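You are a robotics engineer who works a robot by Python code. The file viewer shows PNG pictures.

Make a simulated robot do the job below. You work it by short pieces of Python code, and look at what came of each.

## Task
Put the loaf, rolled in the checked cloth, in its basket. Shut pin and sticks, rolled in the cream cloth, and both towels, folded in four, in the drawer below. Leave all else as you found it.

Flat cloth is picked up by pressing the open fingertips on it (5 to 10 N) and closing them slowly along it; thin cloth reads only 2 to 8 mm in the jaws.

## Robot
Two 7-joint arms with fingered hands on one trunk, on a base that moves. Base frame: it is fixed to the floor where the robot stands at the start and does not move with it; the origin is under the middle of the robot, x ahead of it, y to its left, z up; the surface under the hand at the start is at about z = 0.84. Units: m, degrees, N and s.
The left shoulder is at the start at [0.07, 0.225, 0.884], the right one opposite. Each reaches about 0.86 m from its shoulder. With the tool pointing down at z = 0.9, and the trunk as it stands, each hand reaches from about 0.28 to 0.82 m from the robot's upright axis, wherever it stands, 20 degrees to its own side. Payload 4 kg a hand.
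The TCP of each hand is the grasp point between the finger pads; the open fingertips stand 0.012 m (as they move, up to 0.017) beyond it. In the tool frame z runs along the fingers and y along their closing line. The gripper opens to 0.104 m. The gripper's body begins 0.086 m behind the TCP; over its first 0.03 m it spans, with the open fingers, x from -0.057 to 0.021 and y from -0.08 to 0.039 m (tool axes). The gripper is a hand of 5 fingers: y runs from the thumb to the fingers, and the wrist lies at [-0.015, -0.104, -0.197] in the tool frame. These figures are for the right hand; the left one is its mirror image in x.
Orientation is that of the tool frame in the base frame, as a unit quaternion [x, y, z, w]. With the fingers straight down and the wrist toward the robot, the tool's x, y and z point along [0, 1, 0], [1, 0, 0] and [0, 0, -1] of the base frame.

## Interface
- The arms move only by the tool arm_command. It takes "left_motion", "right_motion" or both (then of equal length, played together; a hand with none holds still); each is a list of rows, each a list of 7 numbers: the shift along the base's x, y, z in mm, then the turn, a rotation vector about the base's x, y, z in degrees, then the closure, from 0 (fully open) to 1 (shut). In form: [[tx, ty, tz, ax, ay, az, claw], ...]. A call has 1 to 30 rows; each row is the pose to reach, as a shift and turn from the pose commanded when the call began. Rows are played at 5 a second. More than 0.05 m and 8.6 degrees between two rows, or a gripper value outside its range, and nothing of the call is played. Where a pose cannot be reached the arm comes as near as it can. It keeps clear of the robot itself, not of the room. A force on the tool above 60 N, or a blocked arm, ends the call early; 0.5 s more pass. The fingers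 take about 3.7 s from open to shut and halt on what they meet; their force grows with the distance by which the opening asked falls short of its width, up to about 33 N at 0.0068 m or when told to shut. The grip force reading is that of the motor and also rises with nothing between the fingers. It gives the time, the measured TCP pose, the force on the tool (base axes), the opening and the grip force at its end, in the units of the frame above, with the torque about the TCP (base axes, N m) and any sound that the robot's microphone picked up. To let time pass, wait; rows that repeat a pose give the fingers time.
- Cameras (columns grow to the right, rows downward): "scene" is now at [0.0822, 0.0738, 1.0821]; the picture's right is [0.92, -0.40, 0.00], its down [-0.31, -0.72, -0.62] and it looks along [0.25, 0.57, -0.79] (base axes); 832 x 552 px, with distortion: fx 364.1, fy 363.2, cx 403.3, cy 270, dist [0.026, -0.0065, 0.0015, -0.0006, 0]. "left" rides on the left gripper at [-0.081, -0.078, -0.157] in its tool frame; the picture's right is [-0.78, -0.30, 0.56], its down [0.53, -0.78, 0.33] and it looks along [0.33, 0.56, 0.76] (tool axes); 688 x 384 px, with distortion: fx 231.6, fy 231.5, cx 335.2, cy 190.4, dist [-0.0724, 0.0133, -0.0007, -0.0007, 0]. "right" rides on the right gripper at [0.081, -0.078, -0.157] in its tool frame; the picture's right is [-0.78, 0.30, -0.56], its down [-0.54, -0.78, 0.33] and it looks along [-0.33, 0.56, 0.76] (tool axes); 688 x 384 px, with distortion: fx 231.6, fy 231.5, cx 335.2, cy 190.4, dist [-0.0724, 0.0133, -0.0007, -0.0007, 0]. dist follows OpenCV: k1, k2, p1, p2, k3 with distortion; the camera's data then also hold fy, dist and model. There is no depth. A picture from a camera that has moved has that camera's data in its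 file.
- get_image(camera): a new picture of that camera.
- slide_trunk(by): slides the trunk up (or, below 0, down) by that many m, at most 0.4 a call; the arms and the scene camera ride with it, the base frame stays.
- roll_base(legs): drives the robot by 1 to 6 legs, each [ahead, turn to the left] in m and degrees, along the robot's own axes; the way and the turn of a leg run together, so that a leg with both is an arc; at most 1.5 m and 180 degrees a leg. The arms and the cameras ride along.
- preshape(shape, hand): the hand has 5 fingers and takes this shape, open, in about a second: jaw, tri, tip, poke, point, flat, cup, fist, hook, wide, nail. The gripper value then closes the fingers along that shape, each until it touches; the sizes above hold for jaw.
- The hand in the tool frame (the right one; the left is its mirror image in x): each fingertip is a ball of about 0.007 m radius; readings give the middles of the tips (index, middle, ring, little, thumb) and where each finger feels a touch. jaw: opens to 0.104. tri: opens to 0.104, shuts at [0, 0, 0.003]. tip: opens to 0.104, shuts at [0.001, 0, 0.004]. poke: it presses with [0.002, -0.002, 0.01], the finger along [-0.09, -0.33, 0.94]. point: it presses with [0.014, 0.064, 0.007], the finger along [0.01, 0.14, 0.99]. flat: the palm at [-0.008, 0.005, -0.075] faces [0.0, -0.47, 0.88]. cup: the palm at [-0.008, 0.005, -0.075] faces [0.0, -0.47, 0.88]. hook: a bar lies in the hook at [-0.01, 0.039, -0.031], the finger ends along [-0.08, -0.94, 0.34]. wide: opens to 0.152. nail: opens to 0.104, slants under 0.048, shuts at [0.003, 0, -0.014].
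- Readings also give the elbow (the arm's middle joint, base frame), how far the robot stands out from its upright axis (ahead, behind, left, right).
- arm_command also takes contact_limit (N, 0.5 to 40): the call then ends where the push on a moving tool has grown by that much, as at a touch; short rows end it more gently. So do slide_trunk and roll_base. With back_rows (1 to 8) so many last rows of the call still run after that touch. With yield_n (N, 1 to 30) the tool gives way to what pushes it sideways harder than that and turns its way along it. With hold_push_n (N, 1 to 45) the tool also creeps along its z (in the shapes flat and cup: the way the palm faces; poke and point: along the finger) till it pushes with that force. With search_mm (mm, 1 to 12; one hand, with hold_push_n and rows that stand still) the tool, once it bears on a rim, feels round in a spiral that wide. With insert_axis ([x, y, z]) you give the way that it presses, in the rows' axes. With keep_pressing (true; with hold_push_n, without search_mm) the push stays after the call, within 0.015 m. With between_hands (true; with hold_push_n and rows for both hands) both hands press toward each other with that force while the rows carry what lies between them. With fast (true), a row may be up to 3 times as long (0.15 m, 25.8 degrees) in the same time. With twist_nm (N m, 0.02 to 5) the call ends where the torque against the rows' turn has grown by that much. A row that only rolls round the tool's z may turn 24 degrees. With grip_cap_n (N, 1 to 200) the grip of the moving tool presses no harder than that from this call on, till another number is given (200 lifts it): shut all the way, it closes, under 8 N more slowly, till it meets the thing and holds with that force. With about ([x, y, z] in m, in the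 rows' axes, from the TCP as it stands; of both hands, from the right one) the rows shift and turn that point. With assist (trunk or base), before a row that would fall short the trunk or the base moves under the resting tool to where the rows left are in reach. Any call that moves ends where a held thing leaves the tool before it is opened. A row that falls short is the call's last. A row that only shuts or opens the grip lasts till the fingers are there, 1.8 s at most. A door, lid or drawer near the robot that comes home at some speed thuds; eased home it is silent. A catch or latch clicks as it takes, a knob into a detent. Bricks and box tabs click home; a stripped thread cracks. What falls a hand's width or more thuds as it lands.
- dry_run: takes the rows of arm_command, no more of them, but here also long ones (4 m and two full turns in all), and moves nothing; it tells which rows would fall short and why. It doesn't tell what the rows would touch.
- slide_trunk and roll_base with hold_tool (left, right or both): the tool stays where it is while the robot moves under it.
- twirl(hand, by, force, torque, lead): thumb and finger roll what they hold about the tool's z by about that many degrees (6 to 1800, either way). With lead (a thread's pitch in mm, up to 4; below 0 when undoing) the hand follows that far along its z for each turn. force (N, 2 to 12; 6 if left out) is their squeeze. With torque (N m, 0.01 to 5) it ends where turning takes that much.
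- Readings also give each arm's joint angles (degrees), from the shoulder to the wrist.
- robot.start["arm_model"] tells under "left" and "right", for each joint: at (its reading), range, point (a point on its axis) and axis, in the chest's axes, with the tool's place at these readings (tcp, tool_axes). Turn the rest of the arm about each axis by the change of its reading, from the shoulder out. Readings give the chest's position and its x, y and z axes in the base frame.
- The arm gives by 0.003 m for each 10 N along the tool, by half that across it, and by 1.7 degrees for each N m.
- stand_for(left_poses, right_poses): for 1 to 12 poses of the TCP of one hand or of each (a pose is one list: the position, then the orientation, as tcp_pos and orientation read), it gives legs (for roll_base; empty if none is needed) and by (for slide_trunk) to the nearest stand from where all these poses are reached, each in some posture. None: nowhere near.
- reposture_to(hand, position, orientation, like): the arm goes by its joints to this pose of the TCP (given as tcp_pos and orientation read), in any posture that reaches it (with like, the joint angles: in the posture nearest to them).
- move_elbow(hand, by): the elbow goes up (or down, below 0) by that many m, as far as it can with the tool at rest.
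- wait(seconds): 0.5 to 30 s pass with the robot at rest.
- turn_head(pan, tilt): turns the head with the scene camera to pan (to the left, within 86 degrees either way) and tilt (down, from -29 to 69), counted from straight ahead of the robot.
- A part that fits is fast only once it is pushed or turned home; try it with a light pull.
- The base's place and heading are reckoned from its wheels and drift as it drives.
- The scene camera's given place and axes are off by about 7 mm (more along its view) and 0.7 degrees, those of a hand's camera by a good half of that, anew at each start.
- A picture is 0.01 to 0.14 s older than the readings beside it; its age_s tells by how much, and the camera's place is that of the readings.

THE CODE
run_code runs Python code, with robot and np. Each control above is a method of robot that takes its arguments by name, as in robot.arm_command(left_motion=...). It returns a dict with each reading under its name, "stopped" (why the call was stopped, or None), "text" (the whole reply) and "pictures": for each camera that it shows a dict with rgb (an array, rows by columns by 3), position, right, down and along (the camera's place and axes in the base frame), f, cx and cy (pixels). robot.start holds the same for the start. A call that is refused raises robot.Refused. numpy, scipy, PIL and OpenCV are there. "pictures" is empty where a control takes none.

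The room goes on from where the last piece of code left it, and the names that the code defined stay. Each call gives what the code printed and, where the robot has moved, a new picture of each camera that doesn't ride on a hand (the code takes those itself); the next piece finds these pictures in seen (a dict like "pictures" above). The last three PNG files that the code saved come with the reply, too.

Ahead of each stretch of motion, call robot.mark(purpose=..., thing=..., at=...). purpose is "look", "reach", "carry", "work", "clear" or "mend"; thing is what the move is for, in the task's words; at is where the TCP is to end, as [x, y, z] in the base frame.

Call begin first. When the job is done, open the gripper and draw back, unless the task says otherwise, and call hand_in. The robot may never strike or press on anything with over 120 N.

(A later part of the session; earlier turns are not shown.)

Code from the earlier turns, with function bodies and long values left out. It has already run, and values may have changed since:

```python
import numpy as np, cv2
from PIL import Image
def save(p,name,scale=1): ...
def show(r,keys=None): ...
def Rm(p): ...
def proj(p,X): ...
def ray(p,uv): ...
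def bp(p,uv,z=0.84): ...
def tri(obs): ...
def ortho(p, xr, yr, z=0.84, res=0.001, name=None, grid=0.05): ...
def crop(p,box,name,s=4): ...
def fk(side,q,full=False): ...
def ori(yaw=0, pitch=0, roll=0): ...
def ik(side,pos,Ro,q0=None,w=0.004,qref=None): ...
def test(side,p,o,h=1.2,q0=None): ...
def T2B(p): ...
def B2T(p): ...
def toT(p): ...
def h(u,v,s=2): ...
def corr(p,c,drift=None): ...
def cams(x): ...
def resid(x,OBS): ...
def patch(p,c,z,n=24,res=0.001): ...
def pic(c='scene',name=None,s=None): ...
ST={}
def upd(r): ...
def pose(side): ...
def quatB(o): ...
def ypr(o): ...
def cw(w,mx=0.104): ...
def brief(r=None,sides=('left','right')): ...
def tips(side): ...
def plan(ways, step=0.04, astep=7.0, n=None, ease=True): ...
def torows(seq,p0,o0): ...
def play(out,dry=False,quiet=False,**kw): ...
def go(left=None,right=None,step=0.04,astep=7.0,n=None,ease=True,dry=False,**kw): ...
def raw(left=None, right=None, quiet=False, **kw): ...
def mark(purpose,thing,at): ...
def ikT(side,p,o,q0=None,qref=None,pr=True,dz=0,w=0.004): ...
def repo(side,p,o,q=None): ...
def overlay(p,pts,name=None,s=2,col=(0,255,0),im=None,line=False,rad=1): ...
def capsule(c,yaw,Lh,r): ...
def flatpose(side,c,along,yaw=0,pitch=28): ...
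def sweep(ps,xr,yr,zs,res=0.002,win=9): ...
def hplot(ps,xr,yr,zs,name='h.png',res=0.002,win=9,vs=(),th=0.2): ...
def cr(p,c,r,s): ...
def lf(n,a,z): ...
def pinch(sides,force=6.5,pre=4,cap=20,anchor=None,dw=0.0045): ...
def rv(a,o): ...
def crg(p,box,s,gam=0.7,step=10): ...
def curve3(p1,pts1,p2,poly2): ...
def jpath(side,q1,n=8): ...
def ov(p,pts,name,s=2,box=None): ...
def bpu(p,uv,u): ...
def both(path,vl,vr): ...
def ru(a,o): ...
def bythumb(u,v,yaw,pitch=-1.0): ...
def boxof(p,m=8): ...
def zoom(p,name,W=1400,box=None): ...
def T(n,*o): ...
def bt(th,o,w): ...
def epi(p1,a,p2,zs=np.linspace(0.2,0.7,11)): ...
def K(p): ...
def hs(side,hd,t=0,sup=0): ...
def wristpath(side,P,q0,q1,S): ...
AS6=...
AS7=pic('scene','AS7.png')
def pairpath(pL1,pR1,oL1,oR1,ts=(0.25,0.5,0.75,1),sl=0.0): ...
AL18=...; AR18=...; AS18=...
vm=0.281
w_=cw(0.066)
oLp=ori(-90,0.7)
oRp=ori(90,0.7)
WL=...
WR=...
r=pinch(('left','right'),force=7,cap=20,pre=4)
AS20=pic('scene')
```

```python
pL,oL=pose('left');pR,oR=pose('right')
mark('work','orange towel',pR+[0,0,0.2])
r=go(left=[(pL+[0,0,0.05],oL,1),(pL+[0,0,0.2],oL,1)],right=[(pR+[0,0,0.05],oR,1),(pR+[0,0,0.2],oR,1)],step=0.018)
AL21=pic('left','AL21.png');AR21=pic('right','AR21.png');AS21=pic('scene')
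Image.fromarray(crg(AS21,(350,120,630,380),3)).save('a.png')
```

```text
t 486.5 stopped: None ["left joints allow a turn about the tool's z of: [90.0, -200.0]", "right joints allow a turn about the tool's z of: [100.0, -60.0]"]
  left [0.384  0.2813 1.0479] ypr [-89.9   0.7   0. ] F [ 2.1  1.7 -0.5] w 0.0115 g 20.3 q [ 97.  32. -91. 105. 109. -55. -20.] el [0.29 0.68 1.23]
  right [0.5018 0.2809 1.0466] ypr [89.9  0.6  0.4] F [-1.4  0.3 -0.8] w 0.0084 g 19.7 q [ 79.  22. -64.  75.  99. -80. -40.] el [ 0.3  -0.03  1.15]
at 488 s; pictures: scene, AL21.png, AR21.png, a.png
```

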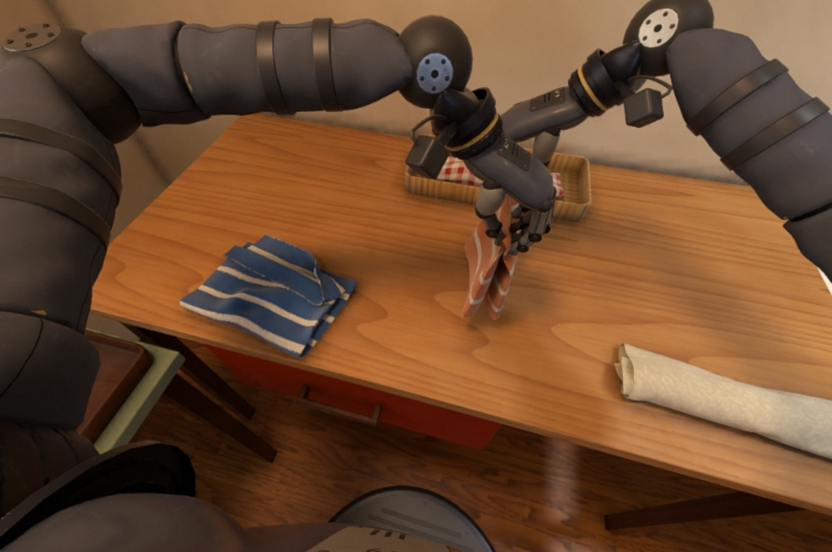

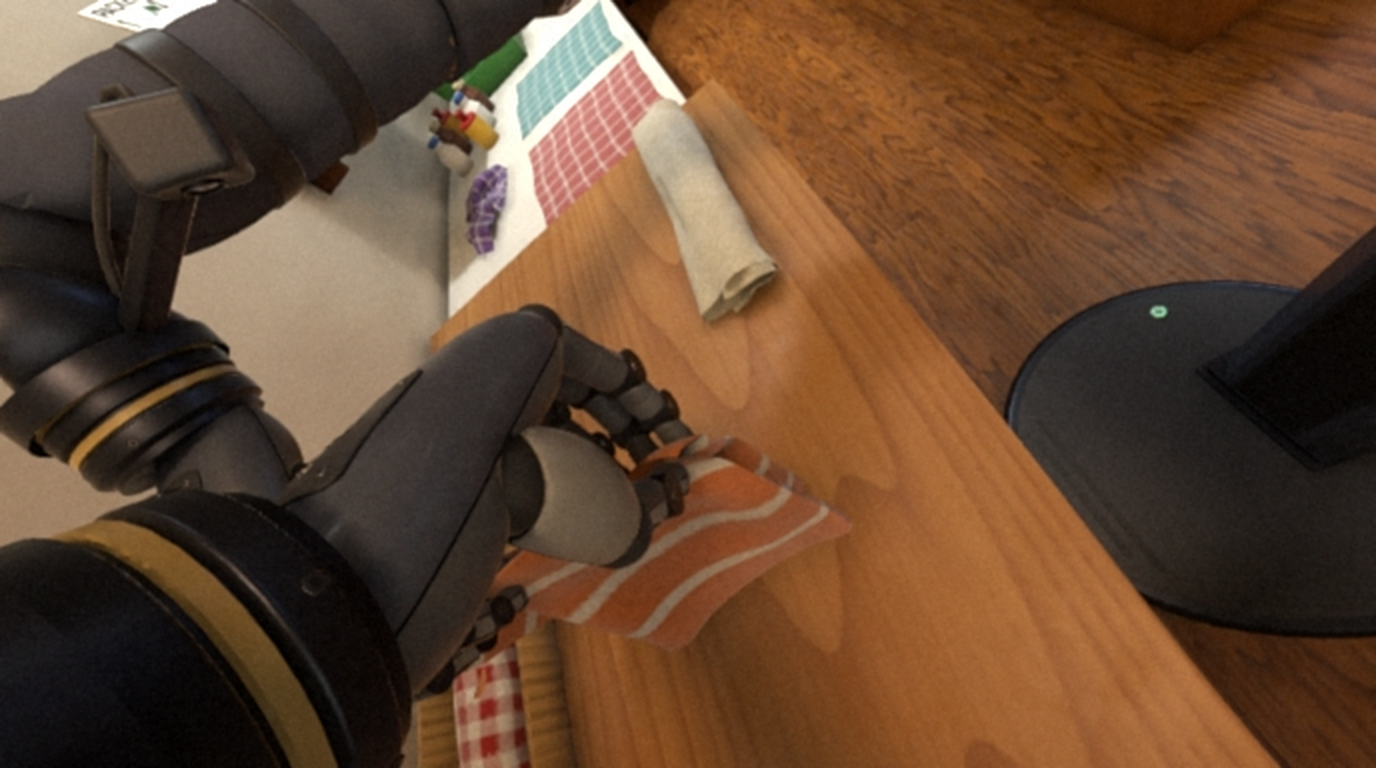

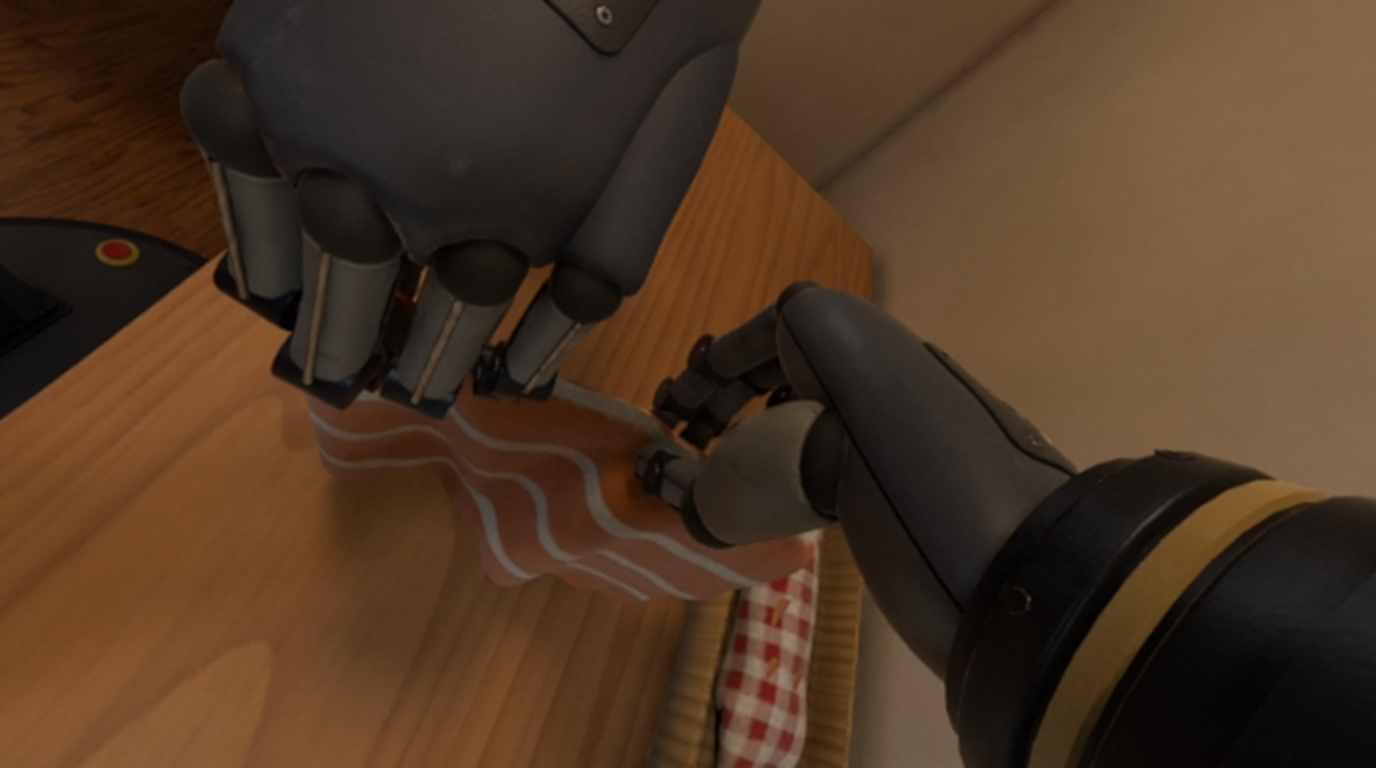

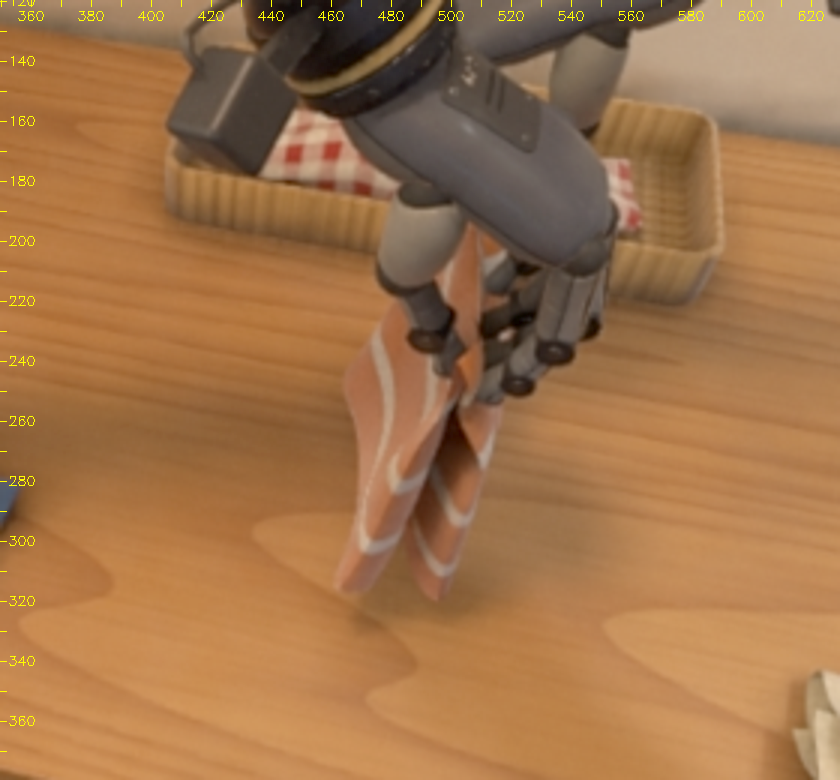

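```python
pL,oL=pose('left')
WL=[(pL+[-0.004,0,0.0],oL,cw(0.03)),(pL+[-0.03,0.005,0.015],oL,cw(0.045)),(np.array([0.335,0.38,1.05]),ori(-60,15),cw(0.045)),(np.array([0.34,0.49,0.99]),ori(-20,40),cw(0.045))]
r=go(left=WL,dry=True)
if 'every row' in r['text']:
    mark('clear','orange towel',WL[-1][0])
    r=go(left=WL)
    AL22=pic('left','AL22.png');AR22=pic('right','AR22.png');AS22=pic('scene','AS22.png')
```

```text
20 rows; left hand would fall short: row 14, 15, 16, 17, 18, 19, 20 (row 14: joint 4 at its end (1 is at the shoulder); short by 0.011 m and 4.0 degrees; the last pose is in reach with the trunk moved by 0.05 m; with assist the robot looks for a place from which the rows are in reach)
left fingertips at the last pose, as now bent (base frame): [[0.242, 0.542, 0.996], [0.242, 0.558, 0.995], [0.241, 0.576, 0.996], [0.237, 0.591, 1.006], [0.227, 0.552, 0.988]]
at 488 s; pictures: scene
```

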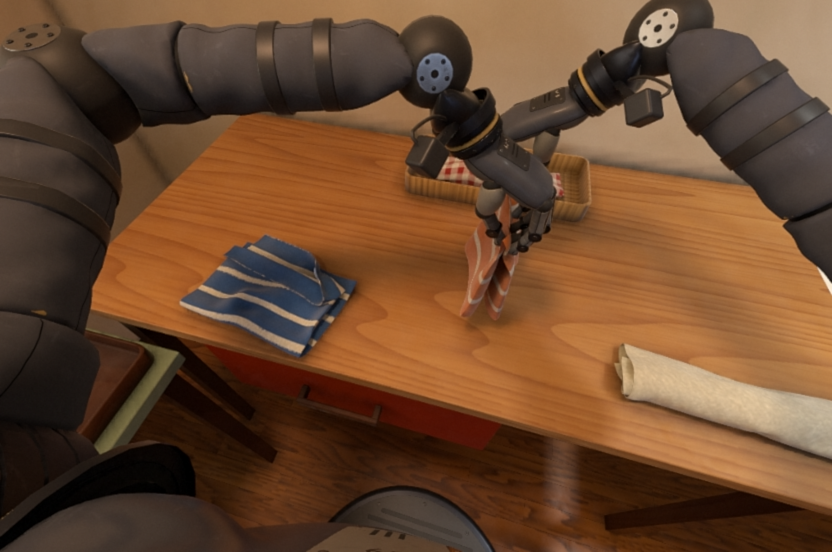

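```python
WL=[(pL+[-0.004,0,0.0],oL,cw(0.03)),(pL+[-0.025,0.005,0.02],oL,cw(0.045)),(np.array([0.355,0.38,1.06]),ori(-65,10),cw(0.045)),(np.array([0.385,0.49,0.99]),ori(-30,25),cw(0.045))]
r=go(left=WL,dry=True)
if 'every row' in r['text']:
    mark('clear','orange towel',WL[-1][0])
    r=go(left=WL)
    AL22=pic('left','AL22.png');AR22=pic('right','AR22.png');AS22=pic('scene','AS22.png')
```

```text
17 rows; every row is in reach
left fingertips at the last pose, as now bent (base frame): [[0.286, 0.549, 0.992], [0.289, 0.565, 0.992], [0.291, 0.582, 0.994], [0.292, 0.598, 1.005], [0.272, 0.562, 0.989]]
t 491.8 stopped: None ["left joints allow a turn about the tool's z of: [10.0, -10.0]"]
  left [0.3851 0.4906 0.9894] ypr [-29.8  25.   -0. ] F [-0.5 -0.4  0.5] w 0.0425 g 0.1 q [ 75.  81. -94. 140.  20. -34.  64.] el [0.07 0.85 1.18]
at 492 s; pictures: scene, AL22.png, AR22.png, AS22.png
```

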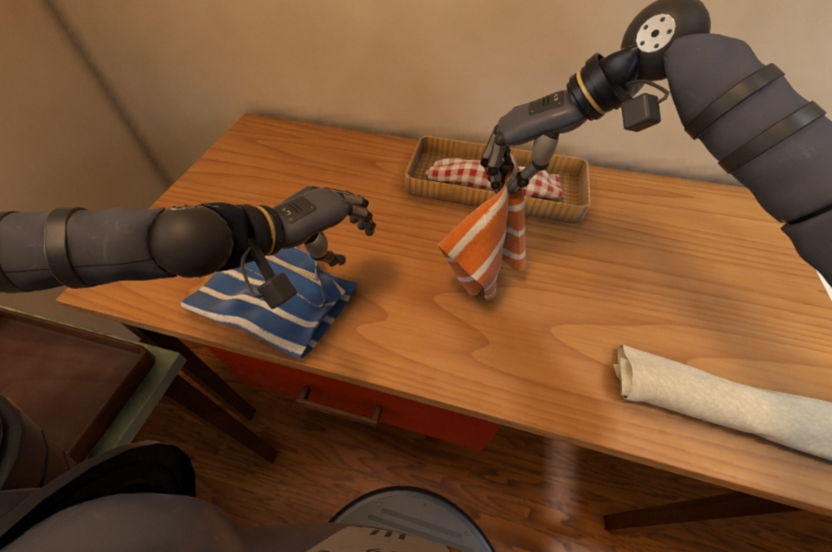

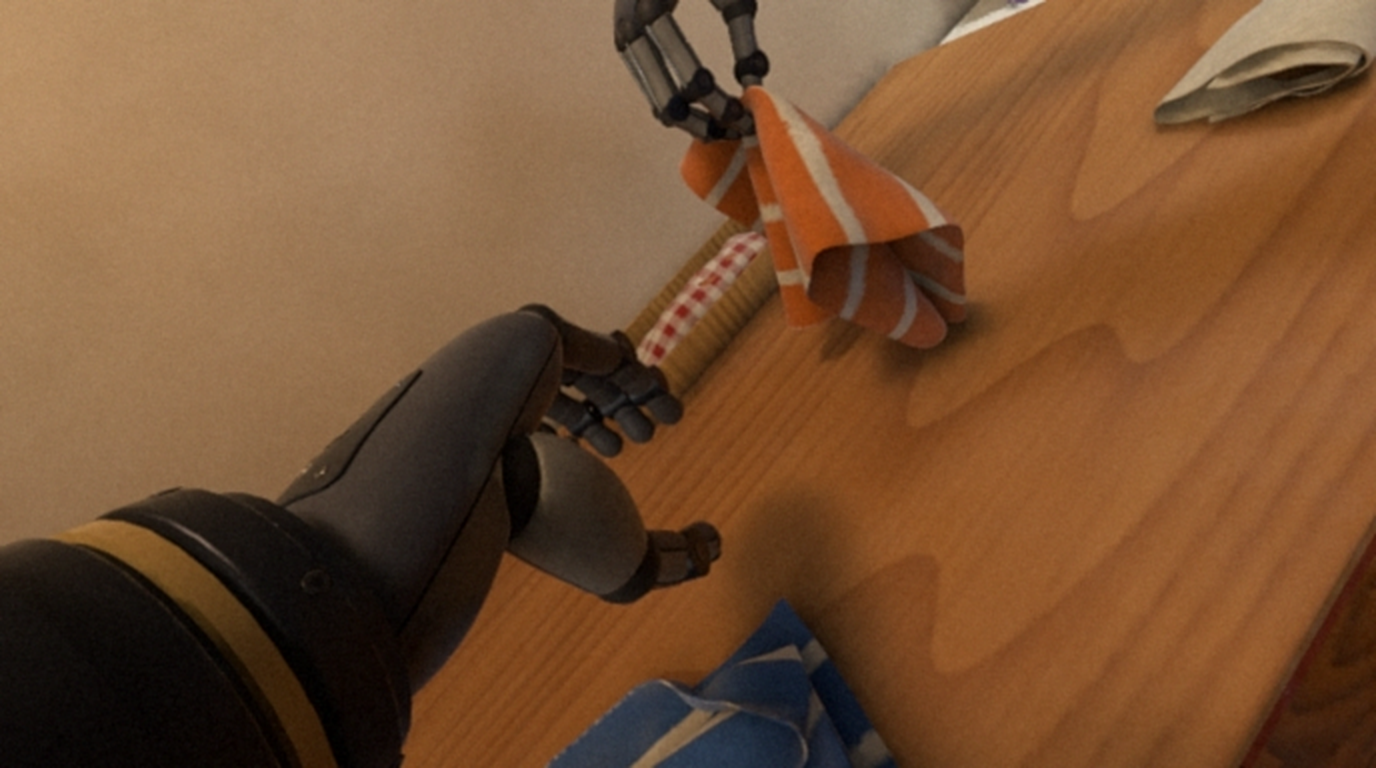

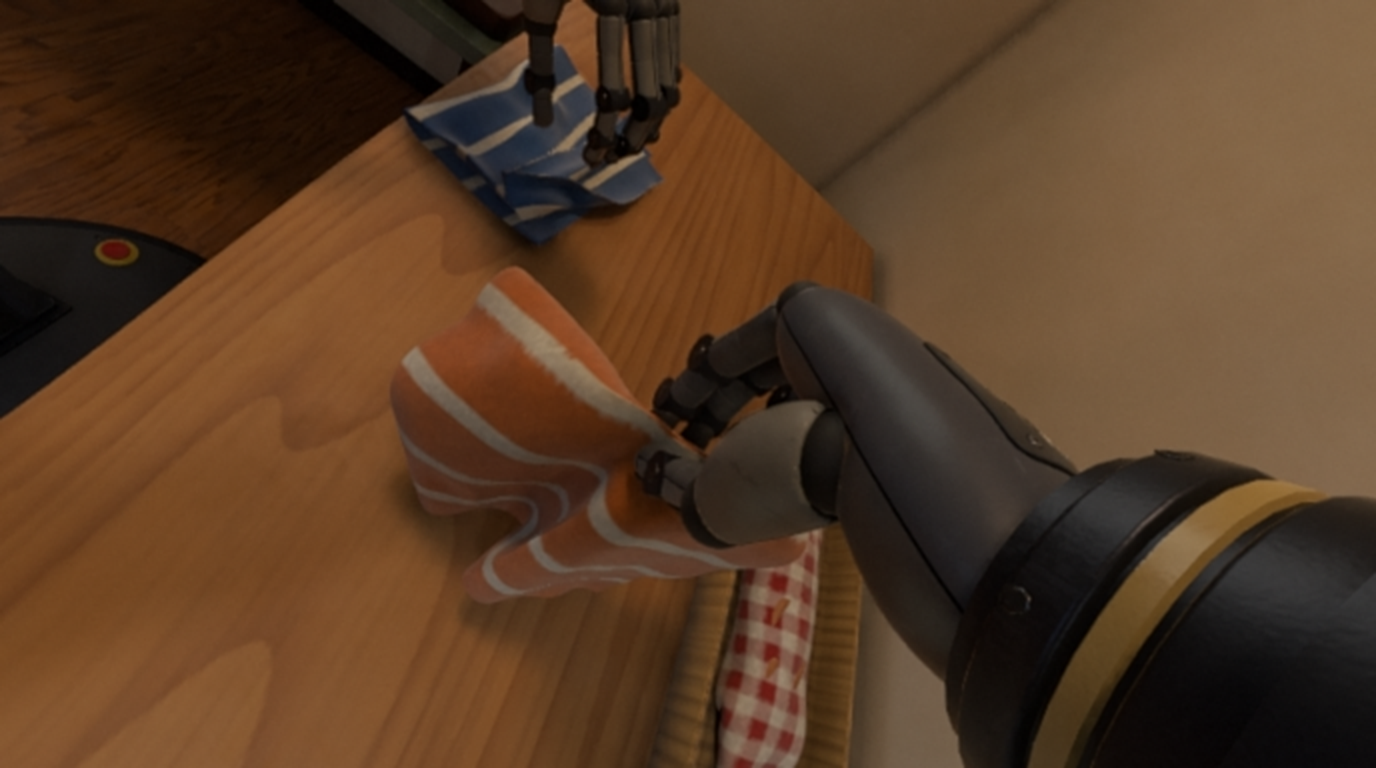

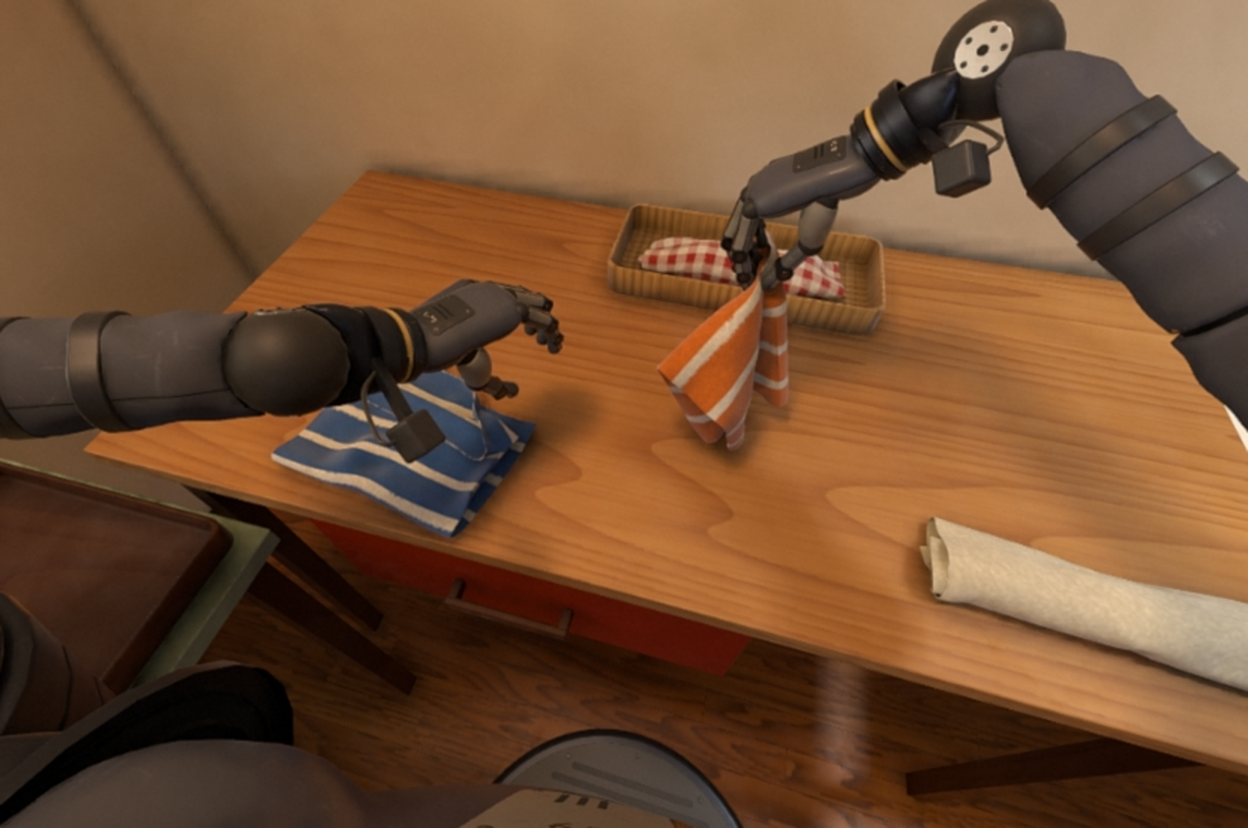

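```python
mark('reach','drawer',[0.185,0.49,0.99])
r=upd(robot.roll_base(legs=[[-0.2,0]]));brief(r);print(r['robot x, y, heading'],B2T(r['chest position']))
AS23=pic('scene','AS23.png');AL23=pic('left','AL23.png')
```

```text
t 494.1 stopped: None []
  left [0.1866 0.4936 0.9903] ypr [-29.8  25.    0.1] F [ 1.8  0.1 -0.1] w 0.0425 g 0.0 q [ 75.  81. -94. 140.  20. -34.  64.] el [-0.12  0.85  1.18]
  right [0.3043 0.2852 1.0472] ypr [90.   0.6  0.3] F [-0.  -0.1  0.2] w 0.0084 g 20.4 q [ 79.  22. -64.  75.  99. -79. -40.] el [ 0.11 -0.03  1.15]
[-0.3241, 0.2413, 11.4] [-0.2686  0.3046  1.2031]
at 495 s; pictures: scene, AS23.png, AL23.png
```

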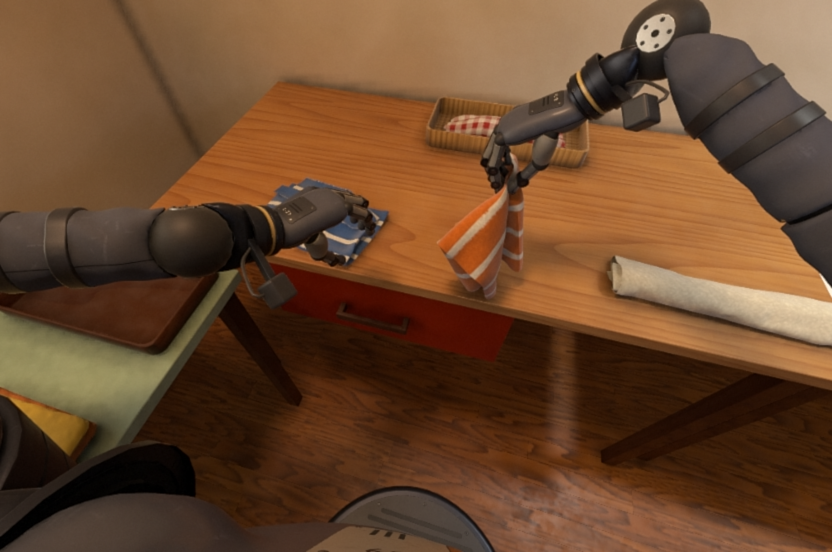

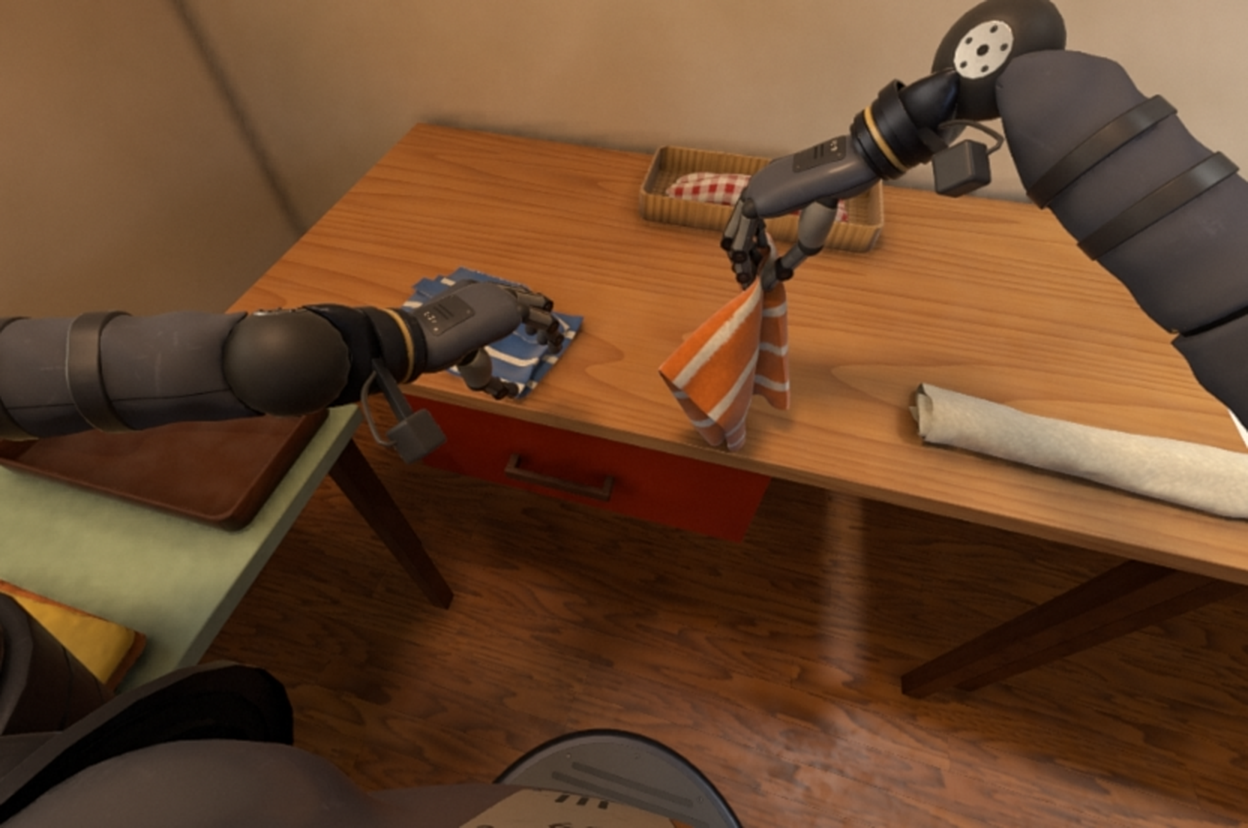

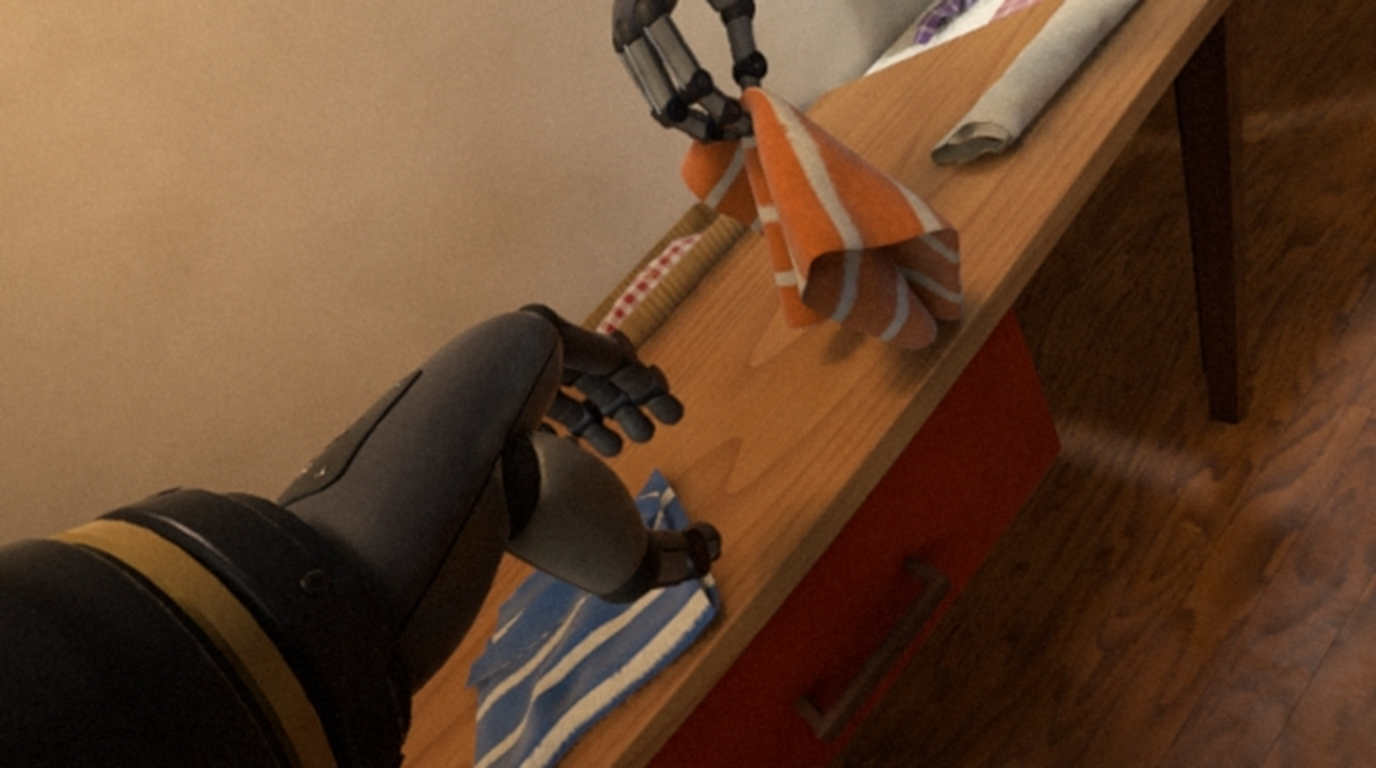

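```python
Image.fromarray(crg(AS23,(320,285,430,345),11,0.5)).save('a.png')
Image.fromarray(crg(AL23,(380,265,490,384),9,0.5)).save('b.png')
Image.fromarray(crg(AS22,(285,375,395,435),11,0.5)).save('c.png')
```

```text
at 495 s; pictures: a.png, b.png, c.png
```

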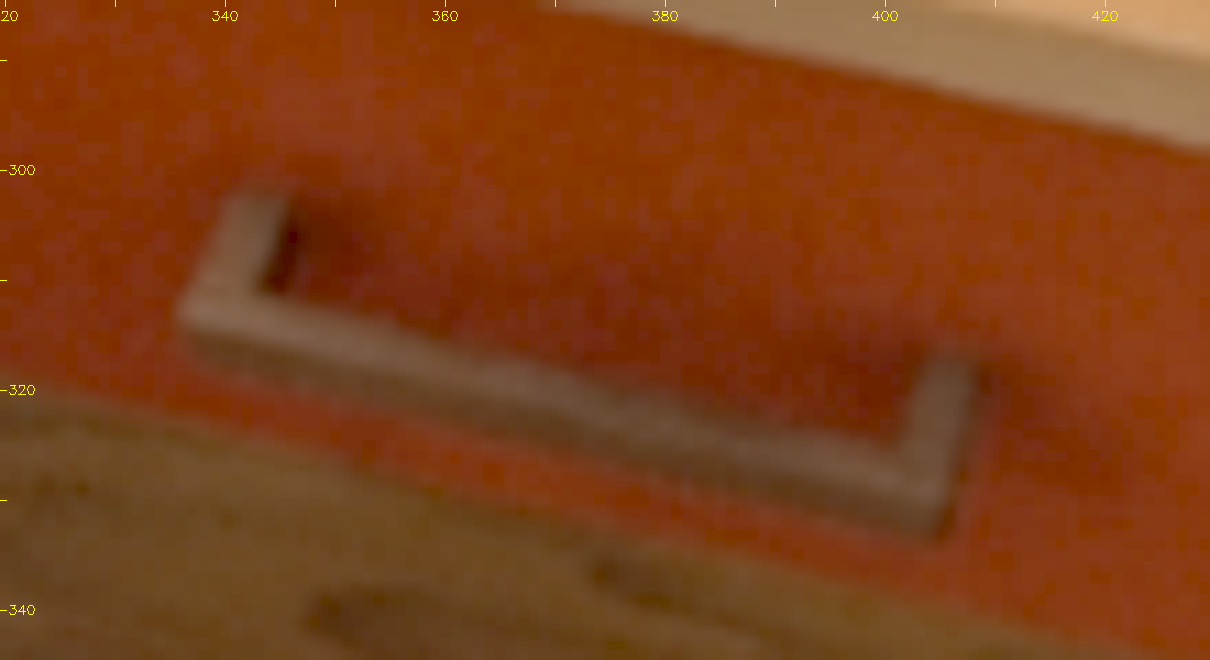

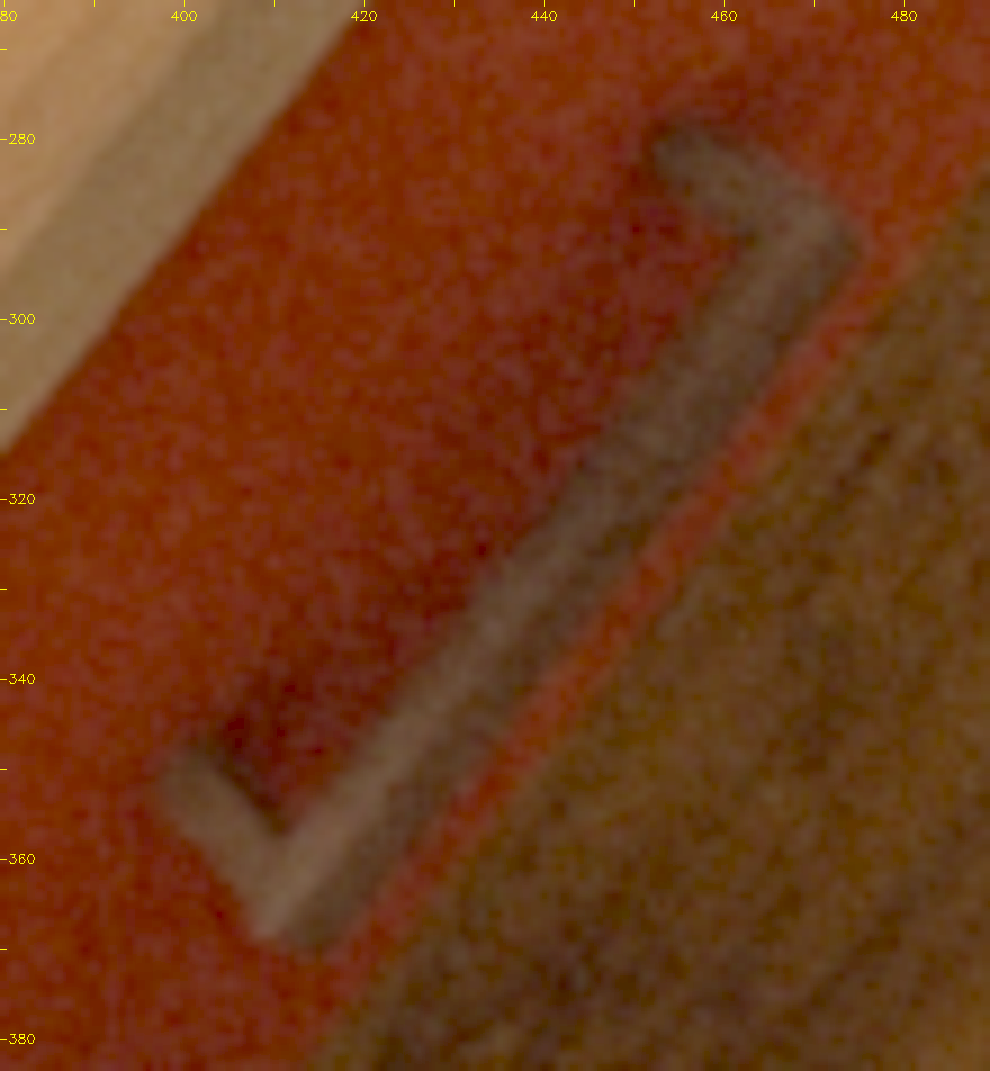

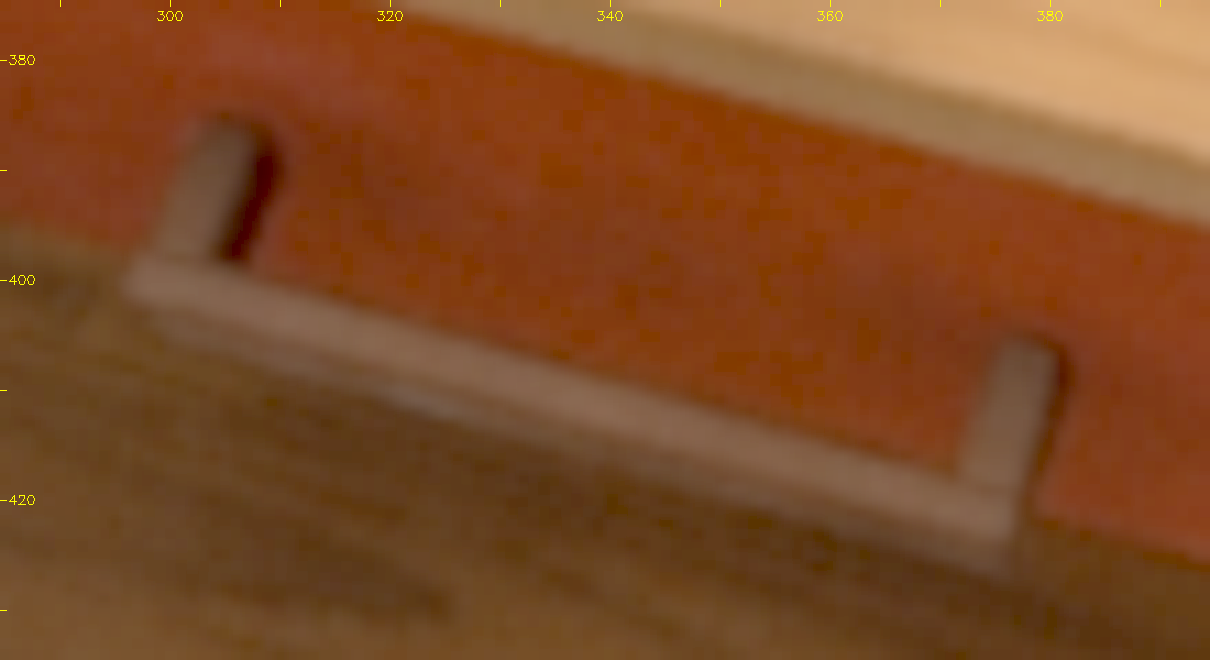

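```python
hl=T('bar top front left',(AS23,(335.8,313.5)),(AL23,(408,368)),(AS22,(296,401)))
hr=T('bar top front right',(AS23,(405.5,329.5)),(AL23,(472,288.5)),(AS22,(376.5,423.5)))
T('bar bottom front left',(AS23,(338.5,317.5)),(AL23,(415,371)));T('bar bottom front right',(AS23,(405,333.5)),(AL23,(475.5,292.5)))
T('inner left',(AS23,(342.5,310.5)),(AL23,(411,357.5)),(AS22,(304,398)));T('inner right',(AS23,(401.5,325)),(AL23,(463.5,290.5)),(AS22,(371.5,417.5)))
T('post l',(AS23,(343,302)),(AL23,(400,349)),(AS22,(305,385.5)));T('post r',(AS23,(406.5,316)),(AL23,(454,280)),(AS22,(378,405)))
T('front bottom right',(AS23,h(741,542,1.5)),(AL23,h(1060,449)),(AS22,h(724,675,1.5)))
T('green corner',(AS23,h(362,403,1.5)),(AS22,h(278,540,1.5)))
print(bp(AS23,[h(362,403,1.5),h(175,665,1.5)],0.78))
print(bpu(AS23,[h(770,478,1.5),h(420,463,1.5)],0.245),bpu(AS22,[h(310,522,1.5),h(345,575,1.5)],0.245))
```

```text
bar top front left [0.216  0.5801 0.702 ] [0.0008 0.0014 0.001 ]
bar top front right [0.215  0.4211 0.7016] [0.0013 0.0014 0.0005]
bar bottom front left [0.2201 0.5807 0.6746] [0.0009 0.0009]
bar bottom front right [0.2111 0.4217 0.6914] [0.0008 0.0008]
inner left [0.2233 0.5664 0.7054] [0.0014 0.0012 0.0007]
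inner right [0.2217 0.4321 0.7052] [0.0009 0.0011 0.0002]
post l [0.2442 0.5724 0.7075] [0.0013 0.0022 0.0013]
post r [0.2449 0.4267 0.7064] [0.0013 0.0022 0.0009]
front bottom right [0.2508 0.2141 0.5794] [0.0016 0.0012 0.0011]
green corner [0.2079 0.7582 0.8109] [0.0059 0.0059]
[[ 0.2283  0.7886  0.78  ]
 [-0.1279  0.7946  0.78  ]]
[[0.245  0.2179 0.7916]
 [0.245  0.7602 0.6012]] [[0.245  0.7496 0.7807]
 [0.245  0.7895 0.5748]]
at 495 s; pictures: none, as the robot has not moved
```

```python
Image.fromarray(crg(AS7,(90,300,300,460),6,0.55)).save('a.png')
Image.fromarray(crg(AS6,(60,270,270,430),6,0.55)).save('b.png')
Image.fromarray(crg(AS23,(140,240,350,400),6,0.55)).save('c.png')
ql=np.array(ST['left_joint angles'])
for pit in (55,70):
  for yaw in (0,-15):
    q=np.array([20,30,-30,90,30,-30,60.])
    for u_ in (0.22,0.05,-0.1):
        q=ikT('left',np.array([u_,0.495,0.697]),ori(yaw,pit),q,qref=q)
```

```text
left [0.22  0.495 0.697] [-16.  -1.  -2.  80.   4.  29.  -5.] err 0.000 0.0 elbow [-0.27  0.52  0.88]
left [0.05  0.495 0.697] [-40.  -0.  -3.  90.   4.  42.  -5.] err 0.000 0.0 elbow [-0.4   0.53  0.94]
left [-0.1    0.495  0.697] [-56.   0.  -4.  86.   3.  62.  -5.] err 0.000 0.0 elbow [-0.46  0.53  1.  ]
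left [0.22  0.495 0.697] [-13.  16. -14.  78.   6.  30.   7.] err 0.000 0.0 elbow [-0.25  0.61  0.89]
left [0.05  0.495 0.697] [-38.  16. -10.  90.   5.  42.   2.] err 0.000 0.0 elbow [-0.38  0.62  0.94]
left [-0.1    0.495  0.697] [-54.  15. -11.  87.   4.  61.  -2.] err 0.000 0.0 elbow [-0.44  0.61  1.  ]
left [0.22  0.495 0.697] [ -9.   4. -10.  61.  13.  56.  -9.] err 0.000 0.1 elbow [-0.23  0.55  0.87]
left [0.05  0.495 0.697] [-32.   5. -11.  73.  12.  67. -10.] err 0.000 0.0 elbow [-0.35  0.56  0.91]
left [-0.1    0.495  0.697] [-45.   5. -12.  69.  11.  85.  -9.] err 0.000 0.0 elbow [-0.42  0.56  0.96]
left [0.22  0.495 0.697] [ -6.  15. -19.  59.  12.  57.   3.] err 0.000 0.1 elbow [-0.21  0.61  0.88]
left [0.05  0.495 0.697] [-29.  17. -18.  73.  11.  67.  -2.] err 0.000 0.0 elbow [-0.33  0.62  0.92]
left [-0.1    0.495  0.697] [-43.  17. -19.  69.  10.  84.  -5.] err 0.000 0.0 elbow [-0.4   0.62  0.96]
at 495 s; pictures: a.png, b.png, c.png
```

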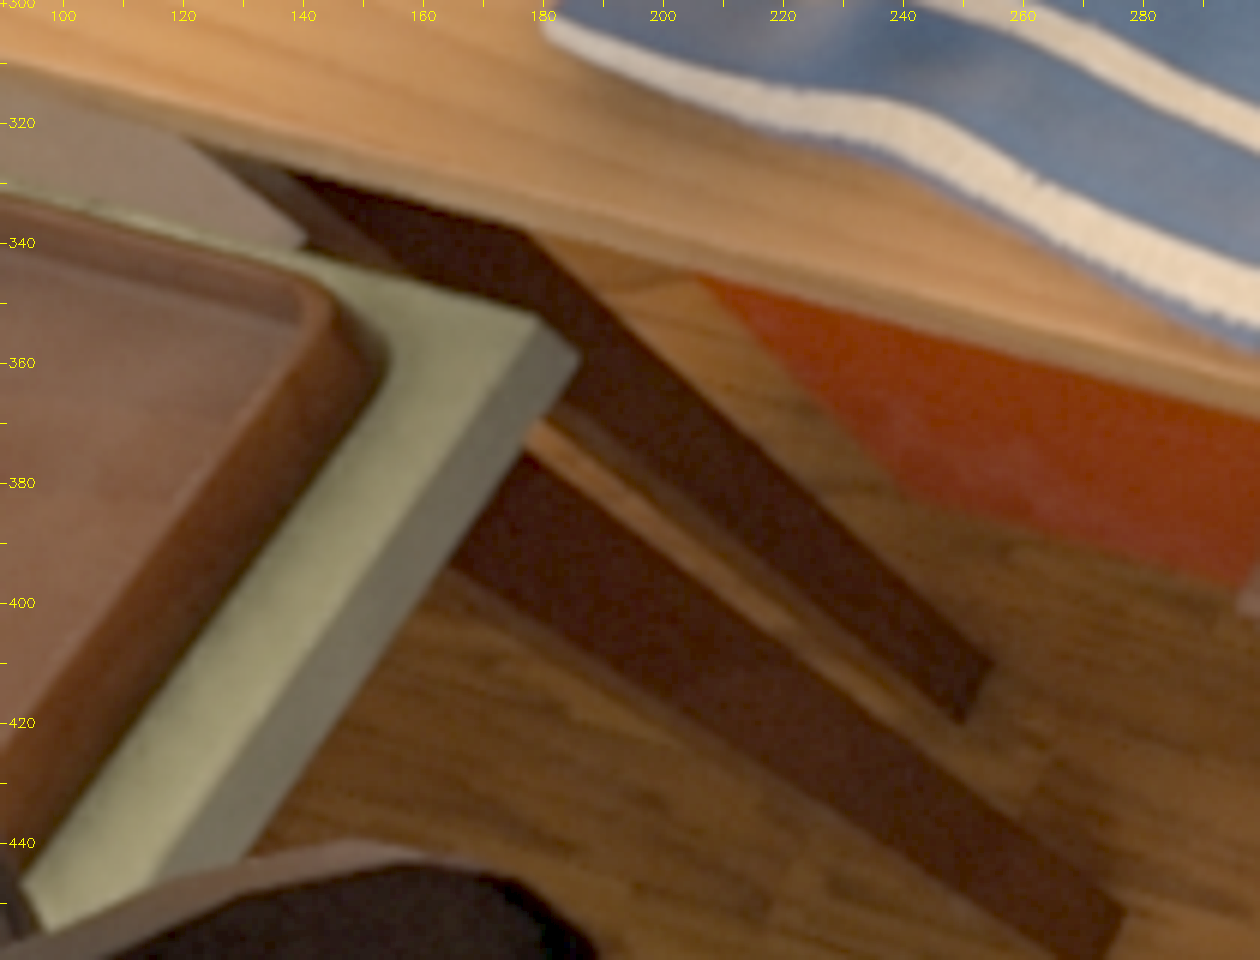

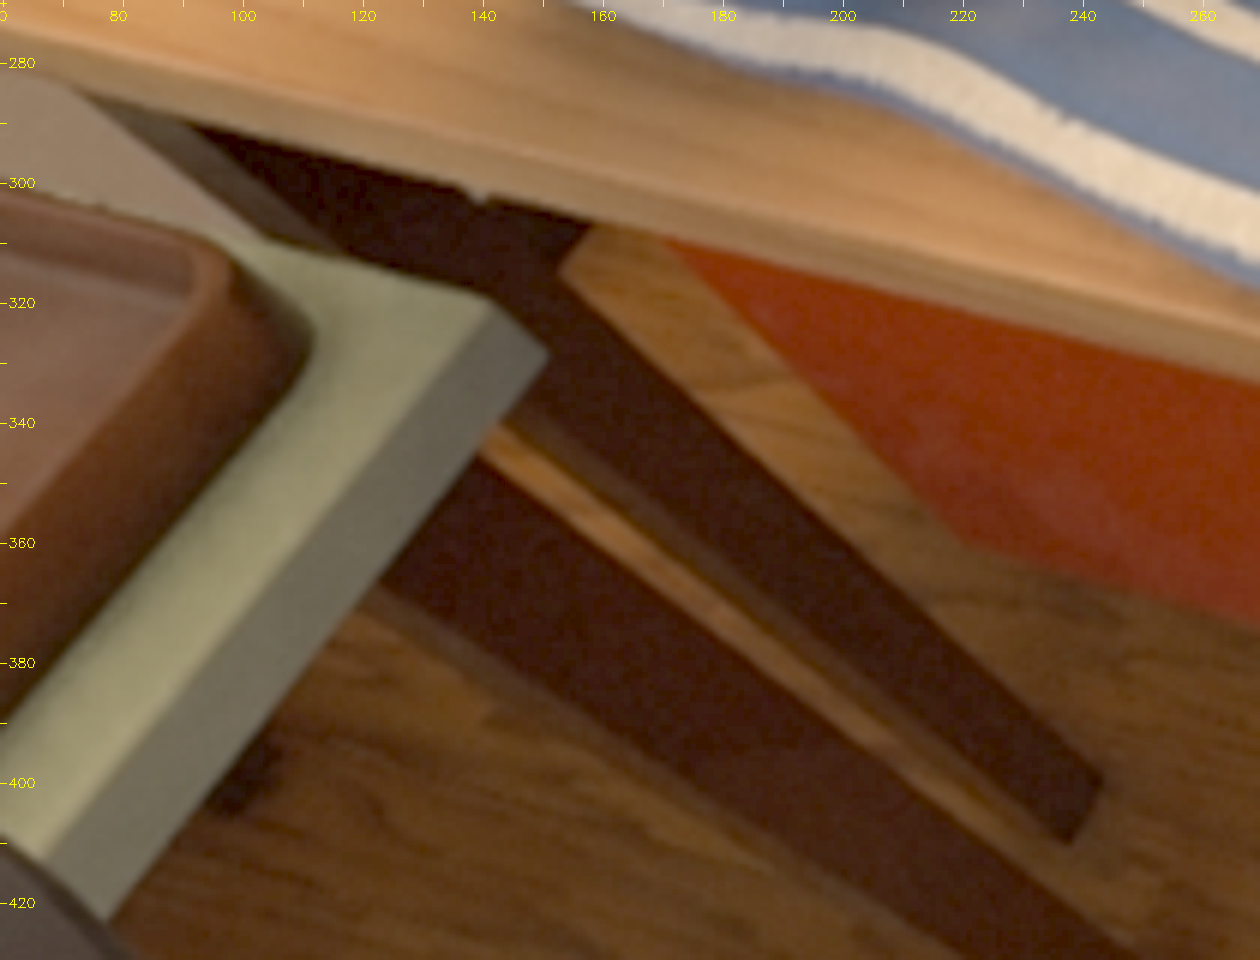

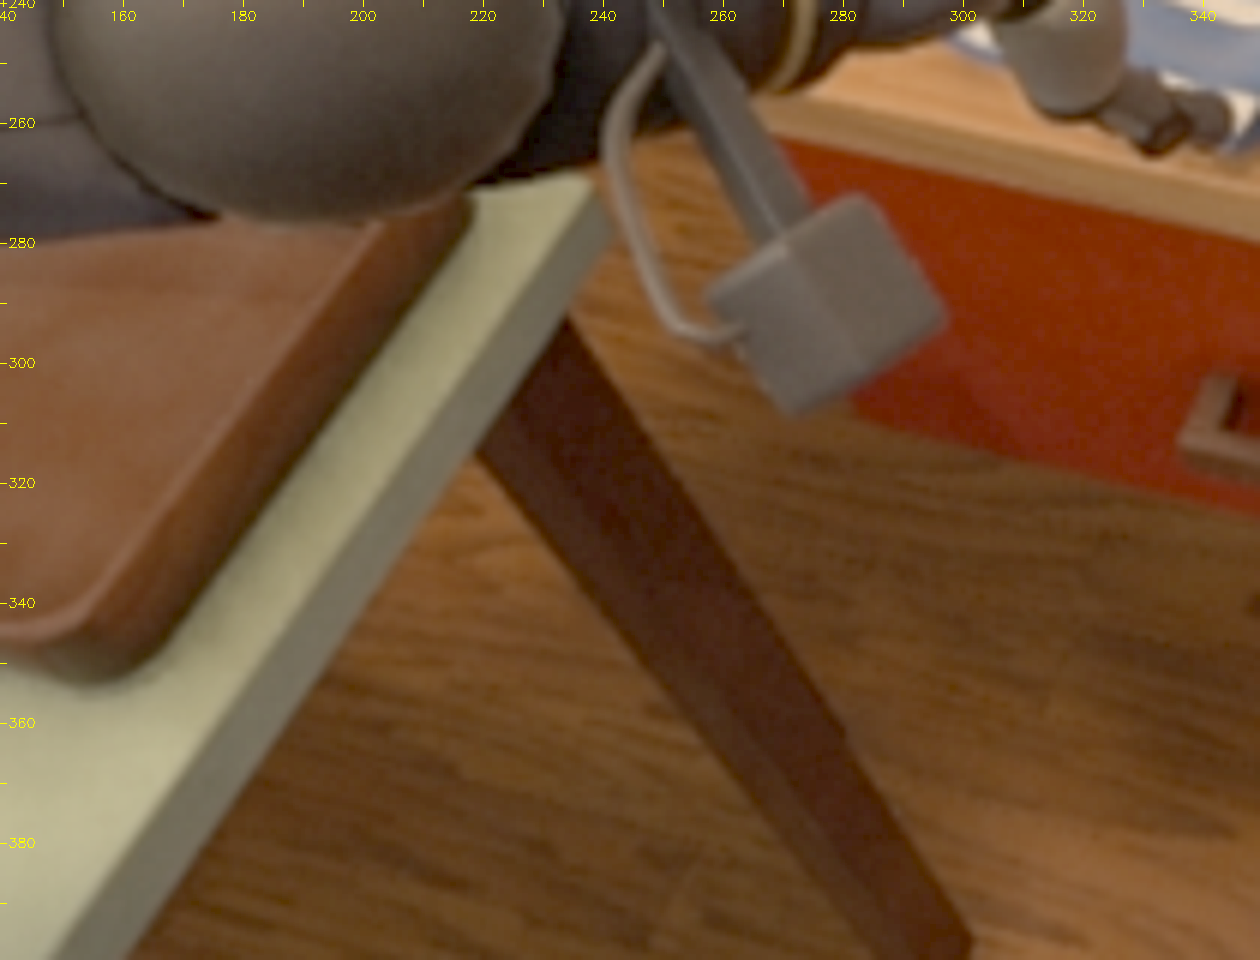

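```python
g=T('green top corner',(AS7,(178.5,352)),(AS6,(141,319.5)),(AS23,(238,270)))
g2=T('green low corner',(AS7,(186,359)),(AS6,(151,328.5)),(AS23,(242,277)))
d=T('drawer low left',(AS7,(240,381.5)),(AS6,(219,359)),(AS23,(282,308)))
print(bp(AS23,[(238,270),(147,400),(100,470)],g[2]),bp(AS23,[(242,277),(161,400)],g2[2]))
print(bpu(AS7,[(204,345),(240,381.5)],0.248),bpu(AS6,[(169,309),(219,359)],0.248))
```

```text
green top corner [0.2276 0.7991 0.7725] [0.0002 0.0003 0.0004]
green low corner [0.2263 0.7971 0.7472] [0.0009 0.0006 0.0015]
drawer low left [0.2494 0.7568 0.597 ] [0.0006 0.0008 0.0009]
[[ 0.2274  0.7986  0.7725]
 [-0.0587  0.7998  0.7725]
 [-0.1651  0.7971  0.7725]] [[ 0.2271  0.7989  0.7472]
 [-0.0493  0.7953  0.7472]]
[[0.248  0.7546 0.7836]
 [0.248  0.7549 0.6001]] [[0.248  0.7539 0.7903]
 [0.248  0.7522 0.603 ]]
at 495 s; pictures: none, as the robot has not moved
```

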